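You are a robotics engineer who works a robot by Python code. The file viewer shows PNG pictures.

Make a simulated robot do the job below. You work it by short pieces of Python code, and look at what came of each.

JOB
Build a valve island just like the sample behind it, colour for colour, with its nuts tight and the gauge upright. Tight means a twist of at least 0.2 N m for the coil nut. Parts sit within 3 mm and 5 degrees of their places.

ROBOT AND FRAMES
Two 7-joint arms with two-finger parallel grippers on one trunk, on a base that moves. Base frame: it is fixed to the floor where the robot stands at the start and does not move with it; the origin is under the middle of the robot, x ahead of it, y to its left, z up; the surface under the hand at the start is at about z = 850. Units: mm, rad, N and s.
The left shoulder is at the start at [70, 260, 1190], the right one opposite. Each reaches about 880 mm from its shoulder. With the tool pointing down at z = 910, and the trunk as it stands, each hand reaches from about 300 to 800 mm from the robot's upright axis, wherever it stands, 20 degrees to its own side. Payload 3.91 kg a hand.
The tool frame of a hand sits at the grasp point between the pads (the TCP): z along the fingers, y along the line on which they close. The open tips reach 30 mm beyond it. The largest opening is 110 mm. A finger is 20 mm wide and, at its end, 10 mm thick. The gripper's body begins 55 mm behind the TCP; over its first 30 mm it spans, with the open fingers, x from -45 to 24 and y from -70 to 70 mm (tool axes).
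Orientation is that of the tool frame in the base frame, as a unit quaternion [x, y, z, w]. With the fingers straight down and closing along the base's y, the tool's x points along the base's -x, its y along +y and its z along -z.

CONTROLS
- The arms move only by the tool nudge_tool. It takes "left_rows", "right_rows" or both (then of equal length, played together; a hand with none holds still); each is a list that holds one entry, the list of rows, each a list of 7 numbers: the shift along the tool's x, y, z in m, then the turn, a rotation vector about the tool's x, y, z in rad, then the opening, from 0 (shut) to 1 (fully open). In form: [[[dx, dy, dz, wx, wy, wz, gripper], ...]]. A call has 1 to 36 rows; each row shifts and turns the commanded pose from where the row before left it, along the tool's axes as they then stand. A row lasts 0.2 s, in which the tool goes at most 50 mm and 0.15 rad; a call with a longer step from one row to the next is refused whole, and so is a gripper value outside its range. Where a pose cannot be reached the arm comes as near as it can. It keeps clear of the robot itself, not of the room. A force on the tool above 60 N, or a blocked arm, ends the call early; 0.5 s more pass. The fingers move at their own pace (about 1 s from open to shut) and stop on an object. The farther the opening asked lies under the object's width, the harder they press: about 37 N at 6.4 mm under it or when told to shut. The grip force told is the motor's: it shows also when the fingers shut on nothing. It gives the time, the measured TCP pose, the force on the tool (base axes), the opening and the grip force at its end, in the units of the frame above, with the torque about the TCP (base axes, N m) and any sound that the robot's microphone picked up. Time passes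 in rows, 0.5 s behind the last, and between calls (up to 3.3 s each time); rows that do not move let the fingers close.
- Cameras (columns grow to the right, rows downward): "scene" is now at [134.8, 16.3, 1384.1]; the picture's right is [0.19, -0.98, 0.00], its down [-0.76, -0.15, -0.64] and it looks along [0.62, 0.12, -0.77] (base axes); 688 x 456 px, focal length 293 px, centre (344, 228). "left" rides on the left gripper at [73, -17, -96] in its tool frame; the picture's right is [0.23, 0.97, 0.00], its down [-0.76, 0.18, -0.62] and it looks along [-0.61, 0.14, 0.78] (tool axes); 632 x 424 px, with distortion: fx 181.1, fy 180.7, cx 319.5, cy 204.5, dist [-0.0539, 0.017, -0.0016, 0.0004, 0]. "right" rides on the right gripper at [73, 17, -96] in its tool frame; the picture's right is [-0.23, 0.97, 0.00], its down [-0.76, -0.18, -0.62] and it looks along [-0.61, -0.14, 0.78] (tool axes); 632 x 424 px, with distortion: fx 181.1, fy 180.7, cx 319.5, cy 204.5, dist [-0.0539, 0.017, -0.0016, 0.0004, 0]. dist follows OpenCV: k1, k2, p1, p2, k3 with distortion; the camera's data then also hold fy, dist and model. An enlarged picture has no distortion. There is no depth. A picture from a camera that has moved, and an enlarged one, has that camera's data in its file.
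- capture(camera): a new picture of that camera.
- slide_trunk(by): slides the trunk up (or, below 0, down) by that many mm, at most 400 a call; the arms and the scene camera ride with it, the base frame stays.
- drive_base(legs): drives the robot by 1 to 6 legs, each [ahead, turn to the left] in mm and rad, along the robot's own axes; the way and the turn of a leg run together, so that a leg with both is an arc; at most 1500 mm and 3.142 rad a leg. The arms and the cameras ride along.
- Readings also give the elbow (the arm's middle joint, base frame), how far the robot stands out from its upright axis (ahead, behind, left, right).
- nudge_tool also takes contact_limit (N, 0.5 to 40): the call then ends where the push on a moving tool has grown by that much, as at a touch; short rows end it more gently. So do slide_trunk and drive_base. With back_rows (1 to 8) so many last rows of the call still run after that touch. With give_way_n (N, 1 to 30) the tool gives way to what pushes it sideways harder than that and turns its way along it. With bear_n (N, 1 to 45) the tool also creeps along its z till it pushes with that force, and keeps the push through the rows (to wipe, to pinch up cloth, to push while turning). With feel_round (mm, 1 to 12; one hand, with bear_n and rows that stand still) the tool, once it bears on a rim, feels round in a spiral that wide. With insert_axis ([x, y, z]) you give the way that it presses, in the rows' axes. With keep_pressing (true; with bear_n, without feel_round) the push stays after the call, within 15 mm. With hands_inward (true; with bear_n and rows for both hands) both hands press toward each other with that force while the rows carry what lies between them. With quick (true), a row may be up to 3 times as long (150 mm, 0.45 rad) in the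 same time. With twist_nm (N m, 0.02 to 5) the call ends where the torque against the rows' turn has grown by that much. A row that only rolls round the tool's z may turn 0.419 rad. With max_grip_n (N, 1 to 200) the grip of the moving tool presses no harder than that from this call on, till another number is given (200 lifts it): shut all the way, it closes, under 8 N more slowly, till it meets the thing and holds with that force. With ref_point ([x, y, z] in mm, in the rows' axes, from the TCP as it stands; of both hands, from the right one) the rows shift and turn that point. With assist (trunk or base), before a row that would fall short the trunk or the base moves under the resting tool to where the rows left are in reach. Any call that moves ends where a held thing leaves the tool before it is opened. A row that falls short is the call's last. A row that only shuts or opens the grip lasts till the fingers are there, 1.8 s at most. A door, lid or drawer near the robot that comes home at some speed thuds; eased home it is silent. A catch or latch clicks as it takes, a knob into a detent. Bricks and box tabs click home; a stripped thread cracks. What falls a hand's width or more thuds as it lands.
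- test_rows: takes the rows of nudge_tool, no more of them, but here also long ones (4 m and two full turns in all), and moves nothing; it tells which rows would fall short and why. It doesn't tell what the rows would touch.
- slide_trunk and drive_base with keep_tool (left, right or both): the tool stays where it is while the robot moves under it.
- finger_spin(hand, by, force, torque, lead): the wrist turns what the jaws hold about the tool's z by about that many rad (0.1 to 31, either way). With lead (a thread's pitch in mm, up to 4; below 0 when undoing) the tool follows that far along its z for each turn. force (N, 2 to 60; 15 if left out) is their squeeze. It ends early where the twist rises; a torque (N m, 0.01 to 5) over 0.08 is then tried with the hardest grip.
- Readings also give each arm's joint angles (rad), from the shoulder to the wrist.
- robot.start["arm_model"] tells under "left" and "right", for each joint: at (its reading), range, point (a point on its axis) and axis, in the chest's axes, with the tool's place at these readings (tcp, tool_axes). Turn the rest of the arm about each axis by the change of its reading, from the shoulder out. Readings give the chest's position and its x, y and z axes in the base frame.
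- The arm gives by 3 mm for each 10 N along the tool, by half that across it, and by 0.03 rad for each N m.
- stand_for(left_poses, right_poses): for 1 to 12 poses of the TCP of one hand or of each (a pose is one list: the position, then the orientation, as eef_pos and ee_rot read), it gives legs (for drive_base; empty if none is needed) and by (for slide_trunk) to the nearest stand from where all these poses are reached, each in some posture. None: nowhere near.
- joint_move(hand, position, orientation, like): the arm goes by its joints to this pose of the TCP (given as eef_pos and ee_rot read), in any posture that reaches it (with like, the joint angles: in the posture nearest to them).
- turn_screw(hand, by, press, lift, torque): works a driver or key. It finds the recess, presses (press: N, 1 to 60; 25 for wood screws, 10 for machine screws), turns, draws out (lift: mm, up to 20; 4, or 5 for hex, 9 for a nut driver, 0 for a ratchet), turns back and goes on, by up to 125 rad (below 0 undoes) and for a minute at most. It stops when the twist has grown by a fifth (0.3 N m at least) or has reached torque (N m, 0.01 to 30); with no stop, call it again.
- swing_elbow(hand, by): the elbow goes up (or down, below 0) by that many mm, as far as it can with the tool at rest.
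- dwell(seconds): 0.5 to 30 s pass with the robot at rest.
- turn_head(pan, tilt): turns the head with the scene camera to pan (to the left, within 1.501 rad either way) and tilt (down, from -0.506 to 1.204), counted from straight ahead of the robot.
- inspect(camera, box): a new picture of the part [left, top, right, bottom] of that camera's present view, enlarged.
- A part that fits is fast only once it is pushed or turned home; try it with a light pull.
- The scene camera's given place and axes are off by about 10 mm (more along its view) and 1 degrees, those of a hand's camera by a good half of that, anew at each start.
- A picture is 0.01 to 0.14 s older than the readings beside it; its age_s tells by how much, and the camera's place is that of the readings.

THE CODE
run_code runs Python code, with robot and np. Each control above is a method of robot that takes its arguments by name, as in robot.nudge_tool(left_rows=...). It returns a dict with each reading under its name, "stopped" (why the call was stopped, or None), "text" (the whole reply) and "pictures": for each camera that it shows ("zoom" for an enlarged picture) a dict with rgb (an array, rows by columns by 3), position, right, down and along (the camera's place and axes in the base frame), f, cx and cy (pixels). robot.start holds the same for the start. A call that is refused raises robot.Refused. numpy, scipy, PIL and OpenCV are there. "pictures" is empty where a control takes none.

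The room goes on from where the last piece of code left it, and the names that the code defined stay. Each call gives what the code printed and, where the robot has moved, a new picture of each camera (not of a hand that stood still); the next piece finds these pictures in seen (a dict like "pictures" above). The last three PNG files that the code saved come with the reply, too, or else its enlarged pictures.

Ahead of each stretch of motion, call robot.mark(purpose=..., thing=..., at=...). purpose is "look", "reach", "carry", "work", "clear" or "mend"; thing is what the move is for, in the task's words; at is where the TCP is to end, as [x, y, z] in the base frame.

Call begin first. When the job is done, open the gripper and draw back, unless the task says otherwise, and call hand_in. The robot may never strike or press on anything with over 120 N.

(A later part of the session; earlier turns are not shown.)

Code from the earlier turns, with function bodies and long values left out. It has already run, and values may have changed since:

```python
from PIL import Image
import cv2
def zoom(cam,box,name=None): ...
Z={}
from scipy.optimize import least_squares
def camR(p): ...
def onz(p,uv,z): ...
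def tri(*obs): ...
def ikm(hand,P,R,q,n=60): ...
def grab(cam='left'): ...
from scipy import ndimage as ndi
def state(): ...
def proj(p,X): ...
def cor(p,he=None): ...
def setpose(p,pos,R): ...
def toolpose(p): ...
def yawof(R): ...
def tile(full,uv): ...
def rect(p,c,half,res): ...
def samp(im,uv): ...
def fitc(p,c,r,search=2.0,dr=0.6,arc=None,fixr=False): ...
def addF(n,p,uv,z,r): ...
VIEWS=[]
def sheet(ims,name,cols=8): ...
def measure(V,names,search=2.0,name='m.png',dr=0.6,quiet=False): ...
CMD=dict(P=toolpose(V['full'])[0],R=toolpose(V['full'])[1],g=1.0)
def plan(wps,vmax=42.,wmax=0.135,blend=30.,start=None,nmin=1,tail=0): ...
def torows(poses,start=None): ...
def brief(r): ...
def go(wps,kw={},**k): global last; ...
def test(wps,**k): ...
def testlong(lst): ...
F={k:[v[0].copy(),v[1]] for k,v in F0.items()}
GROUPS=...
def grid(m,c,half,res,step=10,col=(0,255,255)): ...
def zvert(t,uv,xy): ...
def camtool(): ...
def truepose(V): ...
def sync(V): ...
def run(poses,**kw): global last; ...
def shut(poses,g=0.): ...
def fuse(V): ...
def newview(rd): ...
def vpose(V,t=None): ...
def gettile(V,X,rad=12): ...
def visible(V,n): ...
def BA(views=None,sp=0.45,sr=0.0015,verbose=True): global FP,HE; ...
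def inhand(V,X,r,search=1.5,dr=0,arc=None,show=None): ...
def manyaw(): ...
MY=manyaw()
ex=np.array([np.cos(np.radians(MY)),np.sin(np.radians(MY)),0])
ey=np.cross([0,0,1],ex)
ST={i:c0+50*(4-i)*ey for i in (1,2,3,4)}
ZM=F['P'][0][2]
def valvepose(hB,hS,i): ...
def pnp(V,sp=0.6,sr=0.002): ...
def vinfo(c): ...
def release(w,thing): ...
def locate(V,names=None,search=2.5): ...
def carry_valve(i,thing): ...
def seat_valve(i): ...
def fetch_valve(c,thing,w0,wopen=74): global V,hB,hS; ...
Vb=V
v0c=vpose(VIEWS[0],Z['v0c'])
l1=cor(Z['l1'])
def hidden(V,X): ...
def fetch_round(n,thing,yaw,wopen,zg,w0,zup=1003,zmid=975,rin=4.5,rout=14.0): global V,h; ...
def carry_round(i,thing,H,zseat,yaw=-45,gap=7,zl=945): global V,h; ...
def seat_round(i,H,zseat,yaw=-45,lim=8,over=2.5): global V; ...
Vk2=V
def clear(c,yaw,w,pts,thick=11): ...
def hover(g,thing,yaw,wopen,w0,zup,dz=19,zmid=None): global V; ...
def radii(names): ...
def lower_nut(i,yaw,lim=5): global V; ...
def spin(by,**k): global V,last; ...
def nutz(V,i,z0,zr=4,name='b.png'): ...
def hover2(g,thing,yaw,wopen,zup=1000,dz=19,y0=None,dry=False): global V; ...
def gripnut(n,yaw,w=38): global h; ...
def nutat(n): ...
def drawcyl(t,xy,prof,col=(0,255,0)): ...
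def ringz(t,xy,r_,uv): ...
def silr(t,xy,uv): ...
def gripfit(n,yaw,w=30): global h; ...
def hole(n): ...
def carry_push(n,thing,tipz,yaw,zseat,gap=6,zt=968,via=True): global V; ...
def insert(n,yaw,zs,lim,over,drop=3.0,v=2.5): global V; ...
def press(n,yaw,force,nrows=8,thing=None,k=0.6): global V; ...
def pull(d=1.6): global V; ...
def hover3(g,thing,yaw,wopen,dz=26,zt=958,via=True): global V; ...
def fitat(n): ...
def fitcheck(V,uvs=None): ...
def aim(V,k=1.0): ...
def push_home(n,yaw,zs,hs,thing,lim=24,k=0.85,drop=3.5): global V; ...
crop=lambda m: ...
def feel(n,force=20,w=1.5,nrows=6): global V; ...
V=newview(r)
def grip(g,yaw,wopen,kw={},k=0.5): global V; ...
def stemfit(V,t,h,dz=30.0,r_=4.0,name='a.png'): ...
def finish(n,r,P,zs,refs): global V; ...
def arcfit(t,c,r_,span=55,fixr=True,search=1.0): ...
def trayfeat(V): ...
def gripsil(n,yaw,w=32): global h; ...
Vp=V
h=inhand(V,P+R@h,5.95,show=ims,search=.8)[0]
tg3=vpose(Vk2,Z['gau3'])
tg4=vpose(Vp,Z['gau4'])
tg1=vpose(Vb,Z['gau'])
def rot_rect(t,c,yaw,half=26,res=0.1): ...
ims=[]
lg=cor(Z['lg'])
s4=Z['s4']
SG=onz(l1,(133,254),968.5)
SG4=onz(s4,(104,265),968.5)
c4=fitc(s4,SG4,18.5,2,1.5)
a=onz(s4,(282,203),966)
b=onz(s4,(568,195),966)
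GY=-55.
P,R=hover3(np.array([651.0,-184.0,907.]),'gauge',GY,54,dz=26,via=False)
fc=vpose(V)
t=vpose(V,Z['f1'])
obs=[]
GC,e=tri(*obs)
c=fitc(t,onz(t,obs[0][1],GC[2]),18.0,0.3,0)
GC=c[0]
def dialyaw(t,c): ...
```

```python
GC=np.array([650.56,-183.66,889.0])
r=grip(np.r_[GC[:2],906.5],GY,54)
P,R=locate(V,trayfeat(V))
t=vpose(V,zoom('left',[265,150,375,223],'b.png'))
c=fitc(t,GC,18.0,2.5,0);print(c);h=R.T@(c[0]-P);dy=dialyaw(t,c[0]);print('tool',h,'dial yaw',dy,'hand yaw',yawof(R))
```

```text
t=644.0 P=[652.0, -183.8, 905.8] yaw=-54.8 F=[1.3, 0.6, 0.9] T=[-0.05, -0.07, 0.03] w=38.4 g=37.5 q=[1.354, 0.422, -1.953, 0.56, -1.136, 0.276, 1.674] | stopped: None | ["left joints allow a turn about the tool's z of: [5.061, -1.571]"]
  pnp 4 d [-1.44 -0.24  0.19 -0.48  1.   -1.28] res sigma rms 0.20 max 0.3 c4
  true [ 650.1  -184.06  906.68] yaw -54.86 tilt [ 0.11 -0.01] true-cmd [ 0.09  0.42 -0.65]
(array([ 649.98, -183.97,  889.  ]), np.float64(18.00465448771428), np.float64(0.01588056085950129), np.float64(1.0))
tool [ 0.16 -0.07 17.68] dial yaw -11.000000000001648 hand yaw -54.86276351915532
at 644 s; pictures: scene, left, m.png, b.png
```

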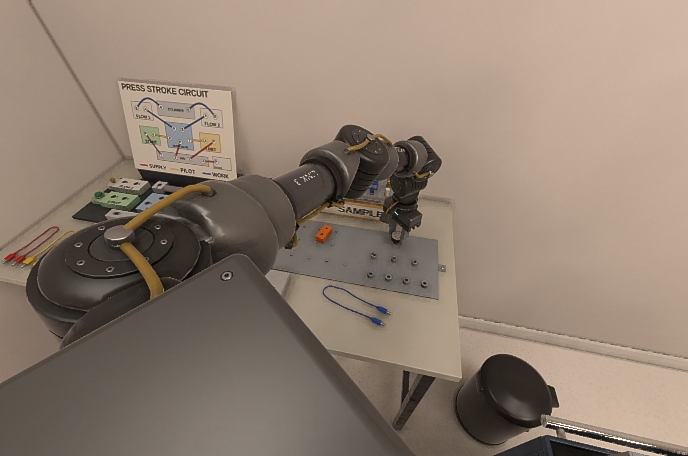

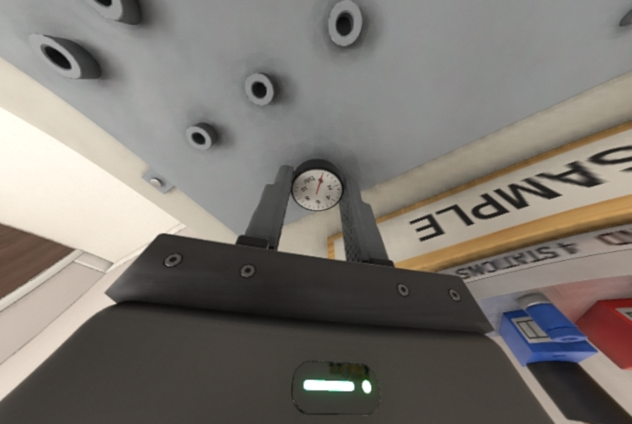

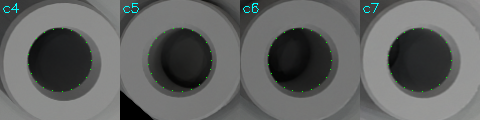

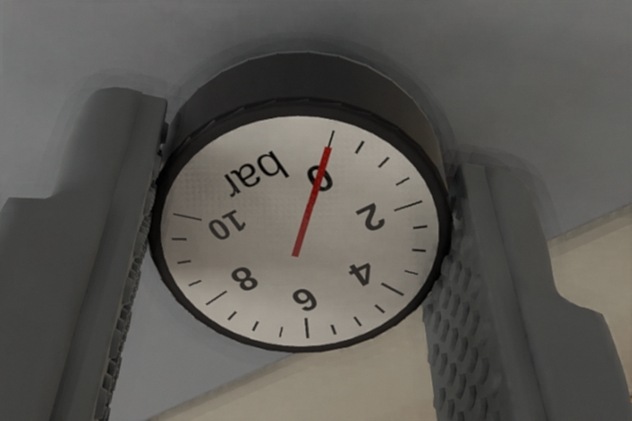

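```python
GY=MY+(yawof(R)-dy)
MAN=GROUPS['man']+['L4','L3','N4','T4','SFt','SBt']
P,R=carry_push('G','gauge',h[2]+30.9,GY,918,gap=6,via=False,zt=970)
t=vpose(V,zoom('left',[265,140,375,213],'b.png'))
c=fitc(t,P+R@h,18.0,1,0);print(c,'tool',R.T@(c[0]-P),'dial yaw',dialyaw(t,c[0]),hole('G'))
```

```text
t=647.6 P=[460.2, 162.5, 931.8] yaw=-54.4 F=[0.2, 0.5, 0.0] T=[0.02, -0.02, -0.01] w=38.4 g=36.4 q=[1.148, 1.552, -1.806, 2.131, -0.997, -0.339, 1.925] | stopped: None | ["left joints allow a turn about the tool's z of: [4.887, -1.047]"]
  pnp 4 d [-0.6   0.27  0.26 -0.13 -0.03  0.67] res sigma rms 0.33 max 0.7 N4
  true [460.19 163.54 932.3 ] yaw -54.32 tilt [-0.11  0.14] true-cmd [-0.84 -0.15  0.24]
(array([459.93, 163.75, 914.62]), np.float64(17.954570724264787), np.float64(0.028374893746711725), np.float64(1.0)) tool [ 0.26 -0.08 17.68] dial yaw -10.500000000001677 [460.87 163.78 877.69]
at 648 s; pictures: scene, left, m.png, b.png
```

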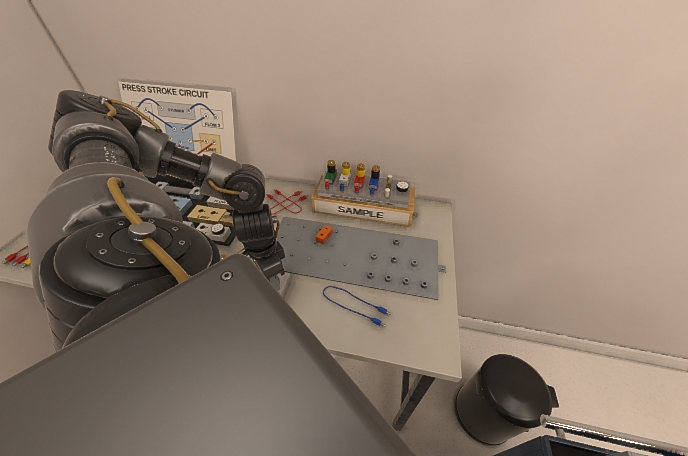

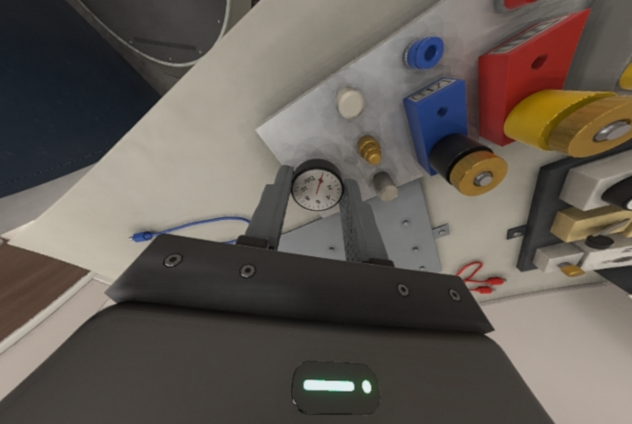

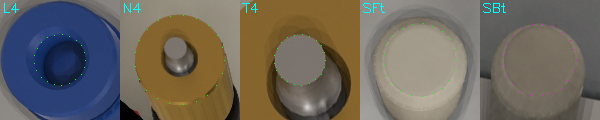

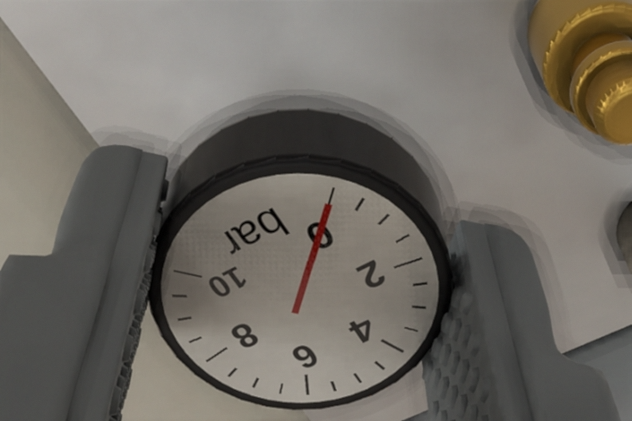

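```python
def dial6(t,c,r_=18.0):
    im=cv2.GaussianBlur(t['rgb'].astype(np.float32).mean(-1),(0,0),0.8);th=np.linspace(0,2*np.pi,180,endpoint=False);U=np.c_[np.cos(th),np.sin(th),0*th];s=np.linspace(-.7,.7,57)
    X=c+U[:,None]*(r_+s)[None,:,None];uv=proj(t,X.reshape(-1,3));pr=ndi.map_coordinates(im,[uv[:,1]-.5,uv[:,0]-.5],order=1).reshape(180,-1)
    g=np.clip(-np.gradient(pr,axis=1),0,None);W=np.clip(g-0.5*g.max(1,keepdims=True),0,None);E=c+U*(r_+(W*s).sum(1)/W.sum(1))[:,None]
    o=t['position'];D=E-o
    def f(x):
        n=np.r_[x[3:5],1];n=n/np.linalg.norm(n);Y=o+D*((x[:3]-o)@n/(D@n))[:,None];return np.linalg.norm(Y-x[:3],axis=1)-r_
    s=least_squares(f,np.r_[c,0,0],loss='cauchy',f_scale=0.04);return s.x[:3],np.r_[s.x[3:5],1],np.sqrt(np.median(s.fun**2))
C,n,e=dial6(t,c[0]);print(C,np.degrees(n[:2]),e);stem=C-n*30.9;hs=R.T@(stem-P);print('stem',stem,'tool',hs,'centre tool',R.T@(C-P))
C0,n0,e0=dial6(vpose(VIEWS[-3],Z['f1']),GC);print('in cup',C0,np.degrees(n0[:2]),e0)
```

```text
[460.06 163.64 914.39] [ 0.33 -0.06] 0.00990129208994673
stem [459.88 163.68 883.49] tool [ 0.13 -0.16 48.82] centre tool [ 0.1  -0.04 17.92]
in cup [ 650.56 -183.67  888.99] [ 0.15 -0.1 ] 0.010907255351684129
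at 648 s; pictures: none, as the robot has not moved
```

```python
h=R.T@(C-P)
zs=ZM+1.0+21.4+h[2]
r,P,R=push_home('G',GY,zs,[0.08,-0.12],'gauge',lim=22,k=0.92,drop=3.0)
print(finish('G',r,P,zs,['L4','N4','T4','SFt']))
P,R=truepose(V);t=vpose(V,zoom('left',[265,140,375,213],'b.png'))
c=fitc(t,P+R@h,18.0,1.5,0);C,n,e=dial6(t,c[0]);print(C,np.degrees(n[:2]),'dial yaw',dialyaw(t,c[0]),MY,hole('G'))
```

```text
seat z 917.7939471210839 xy [461.02 163.78]
t=650.5 P=[460.6, 163.1, 917.6] yaw=-54.8 F=[-1.1, 0.0, 2.2] T=[0.01, -0.05, 0.01] w=38.4 g=36.6 q=[1.112, 1.529, -1.819, 2.098, -0.942, -0.353, 1.89] | stopped: stopped in row 12 (left hand): the force on the tool changed by as much as was asked; the commanded pose now lies on the row's line, as far along as the tool got | ["left joints allow a turn about the tool's z of: [4.887, -1.047]", 'heard: snap', "stopped in row 12 (left hand): the force on the tool changed by as much as was asked; the commanded pose now lies on the row's line, as far along as the tool got"]
  pnp 5 d [ 0.59  0.31 -0.18  1.08 -0.14 -0.75] res sigma rms 0.85 max 2.0 SBt
  true [460.9  163.62 918.06] yaw -54.85 tilt [0.1  0.19] true-cmd [-0.89 -0.29 12.51]
t=651.3 P=[460.6, 163.1, 917.6] yaw=-54.8 F=[-1.8, -0.7, -3.3] T=[0.03, -0.08, -0.01] w=38.4 g=37.5 q=[1.11, 1.531, -1.819, 2.101, -0.944, -0.354, 1.894] | stopped: None | ["left joints allow a turn about the tool's z of: [4.887, -1.047]"]
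  mean force [-1.07, -0.22, -2.71]
  pnp 4 d [ 0.56  0.41 -0.12  0.24 -1.12 -0.91] res sigma rms 0.48 max 0.8 SFt
  true [460.92 163.63 918.22] yaw -54.85 tilt [0.06 0.11] true-cmd [-0.86 -0.29 -2.26]
rose 0.15194204173280923 above seat 0.2708507073017472
True
[460.84 163.72 900.28] [0.05 0.05] dial yaw -11.000000000001648 -10.797840390470451 [460.87 163.78 877.69]
at 651 s; pictures: scene, left, m.png, b.png
```

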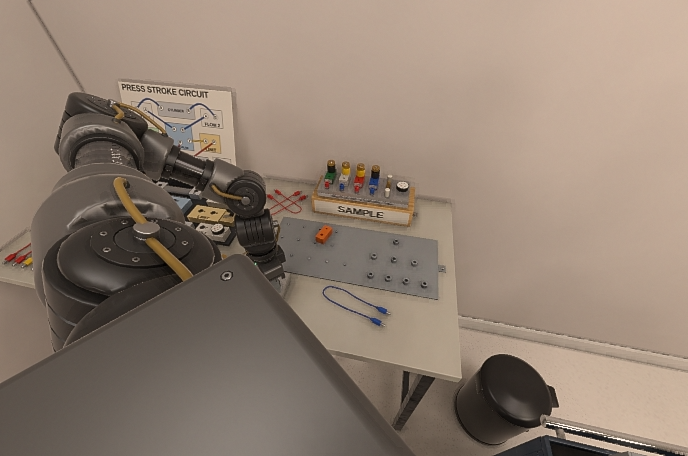

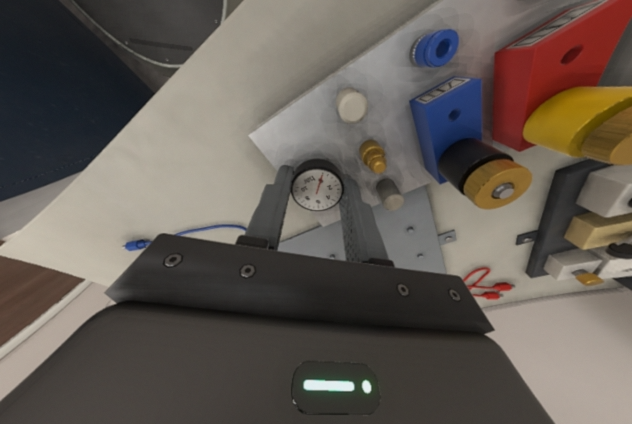

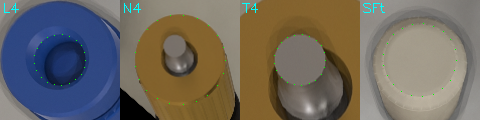

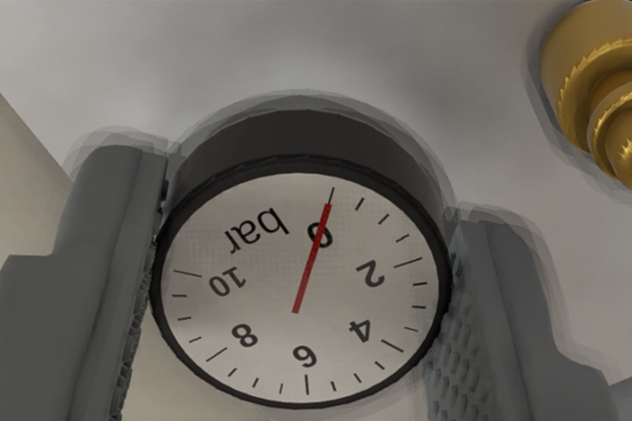

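```python
release(52,'gauge')
P=CMD['P'];end=[480,255,1075]
wps=[([P[0],P[1],1005],None,52),(end,-24,110)]
test(wps,blend=30)
robot.mark(purpose='clear',thing='valve island',at=end)
r=run(plan(wps,blend=30,tail=2))
V=newview(r);P,R=locate(V,['L4','L3','N4','T4','SFt'])
```

```text
t=651.9 P=[462.1, 164.8, 919.0] yaw=-54.8 F=[-0.4, 0.1, -0.1] T=[-0.02, -0.01, 0.0] w=52.3 g=0.0 q=[1.112, 1.531, -1.817, 2.101, -0.946, -0.353, 1.894] | stopped: None | ["left joints allow a turn about the tool's z of: [4.887, -1.047]"]
8 every row is in reach
t=654.0 P=[479.1, 255.1, 1075.9] yaw=-23.9 F=[0.2, -0.6, 0.7] T=[0.02, 0.01, 0.02] w=109.5 g=0.1 q=[1.038, 1.941, -1.299, 2.21, -1.278, 0.016, 2.271] | stopped: None | ["left joints allow a turn about the tool's z of: [5.236, -0.698]"]
  pnp 5 d [-0.17 -0.33  0.36  0.02 -0.42 -1.56] res sigma rms 1.83 max 3.9 SFt
  true [ 479.59  254.94 1076.45] yaw -23.99 tilt [-0.08 -0.07] true-cmd [-0.41 -0.06  1.45]
at 654 s; pictures: scene, left, m.png
```

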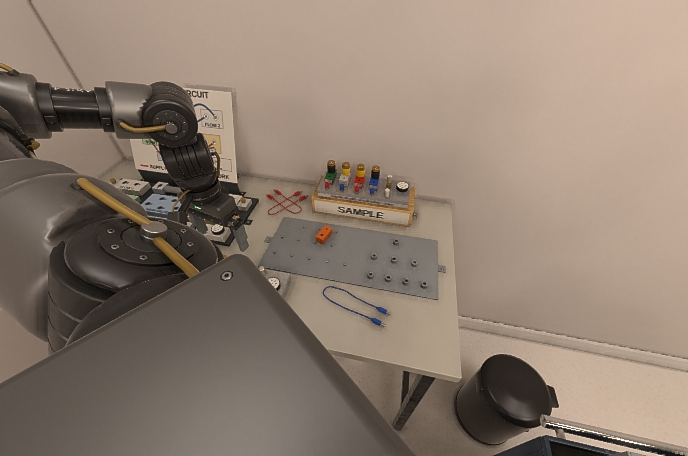

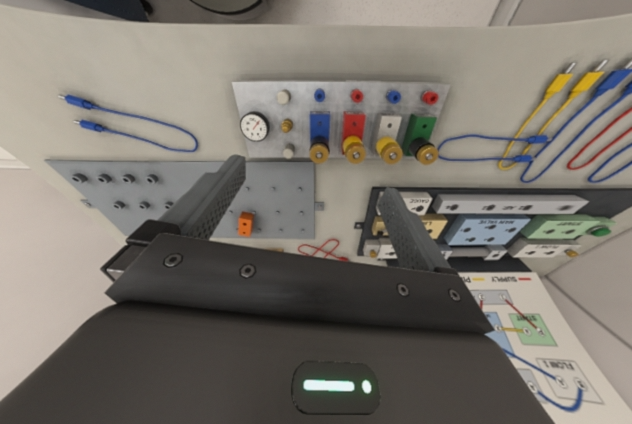

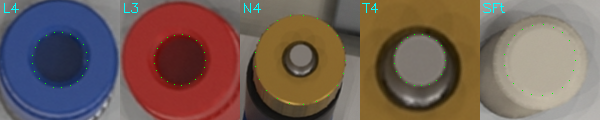

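```python
A=zoom('left',[225,60,460,185]);B=robot.inspect(camera='scene',box=[308,140,422,216])['pictures']['zoom']
Image.fromarray(A['rgb'][::-1,::-1]).save('a.png');Image.fromarray(B['rgb']).save('b.png')
V['obs'].pop('SFt',None);del V['pose'];pnp(V)
for i in(1,2,3,4):
    X=np.r_[(ST[i]-30*ex)[:2],901.5];t=gettile(V,X,20);c=fitc(t,X,3.2,1.5,0.2)
    Xf=np.r_[hole('F%d'%i)[:2],898.8];cf=fitc(gettile(V,Xf,10),Xf,2.96,1.5,0)
    Xn=np.r_[ST[i][:2],938.6];cn=fitc(gettile(V,Xn,15),Xn,12.48,1.5,0)
    print(i,'valve pin hole off (along, across)',round((c[0]-X)@ex,2),round((c[0]-X)@ey,2),'fitting off',(cf[0]-Xf)[:2],'nut off',(cn[0]-Xn)[:2])
X=np.r_[hole('G')[:2],900.2];t=gettile(V,X,22);c=fitc(t,X,18,1.5,0);print('gauge off',(c[0]-X)[:2],'dial yaw',dialyaw(t,c[0]),MY)
X=F['oB'][0];t=gettile(V,X,8);print('spare valve off',(fitc(t,X,4.6,2,0)[0]-X)[:2])
```

```text
pnp 4 d [-0.05 -0.44 -0.04  0.92 -0.48 -2.01] res sigma rms 1.31 max 2.5 L4
1 valve pin hole off (along, across) 0.48 0.4 fitting off [0.31 0.44] nut off [-0.   -0.01]
2 valve pin hole off (along, across) 0.45 -0.08 fitting off [0.27 0.34] nut off [-0.18  0.04]
3 valve pin hole off (along, across) -0.8 -0.29 fitting off [-0.01  0.33] nut off [-0.33  0.17]
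4 valve pin hole off (along, across) -0.96 0.81 fitting off [-0.22  0.17] nut off [-0.51  0.27]
gauge off [-0.04  0.11] dial yaw -11.200000000001637 -10.797840390470451
spare valve off [-0.3  -0.97]
at 654 s; pictures: a.png, b.png
```

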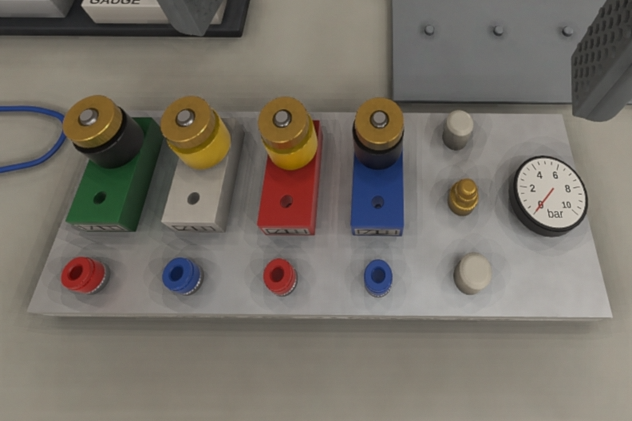

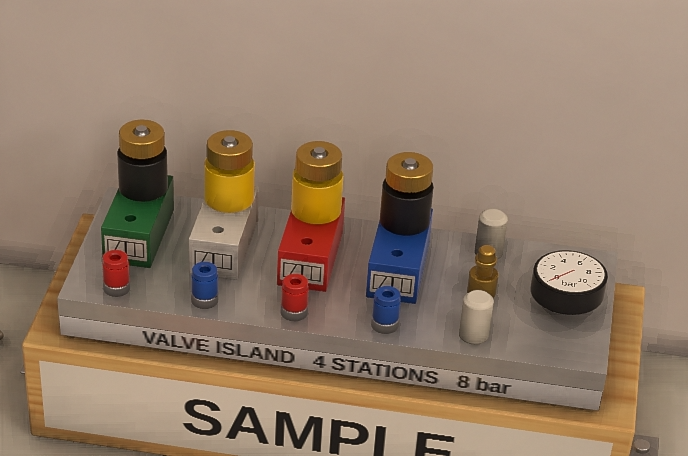

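Request:
hand_in()

```text
Handed in.
```

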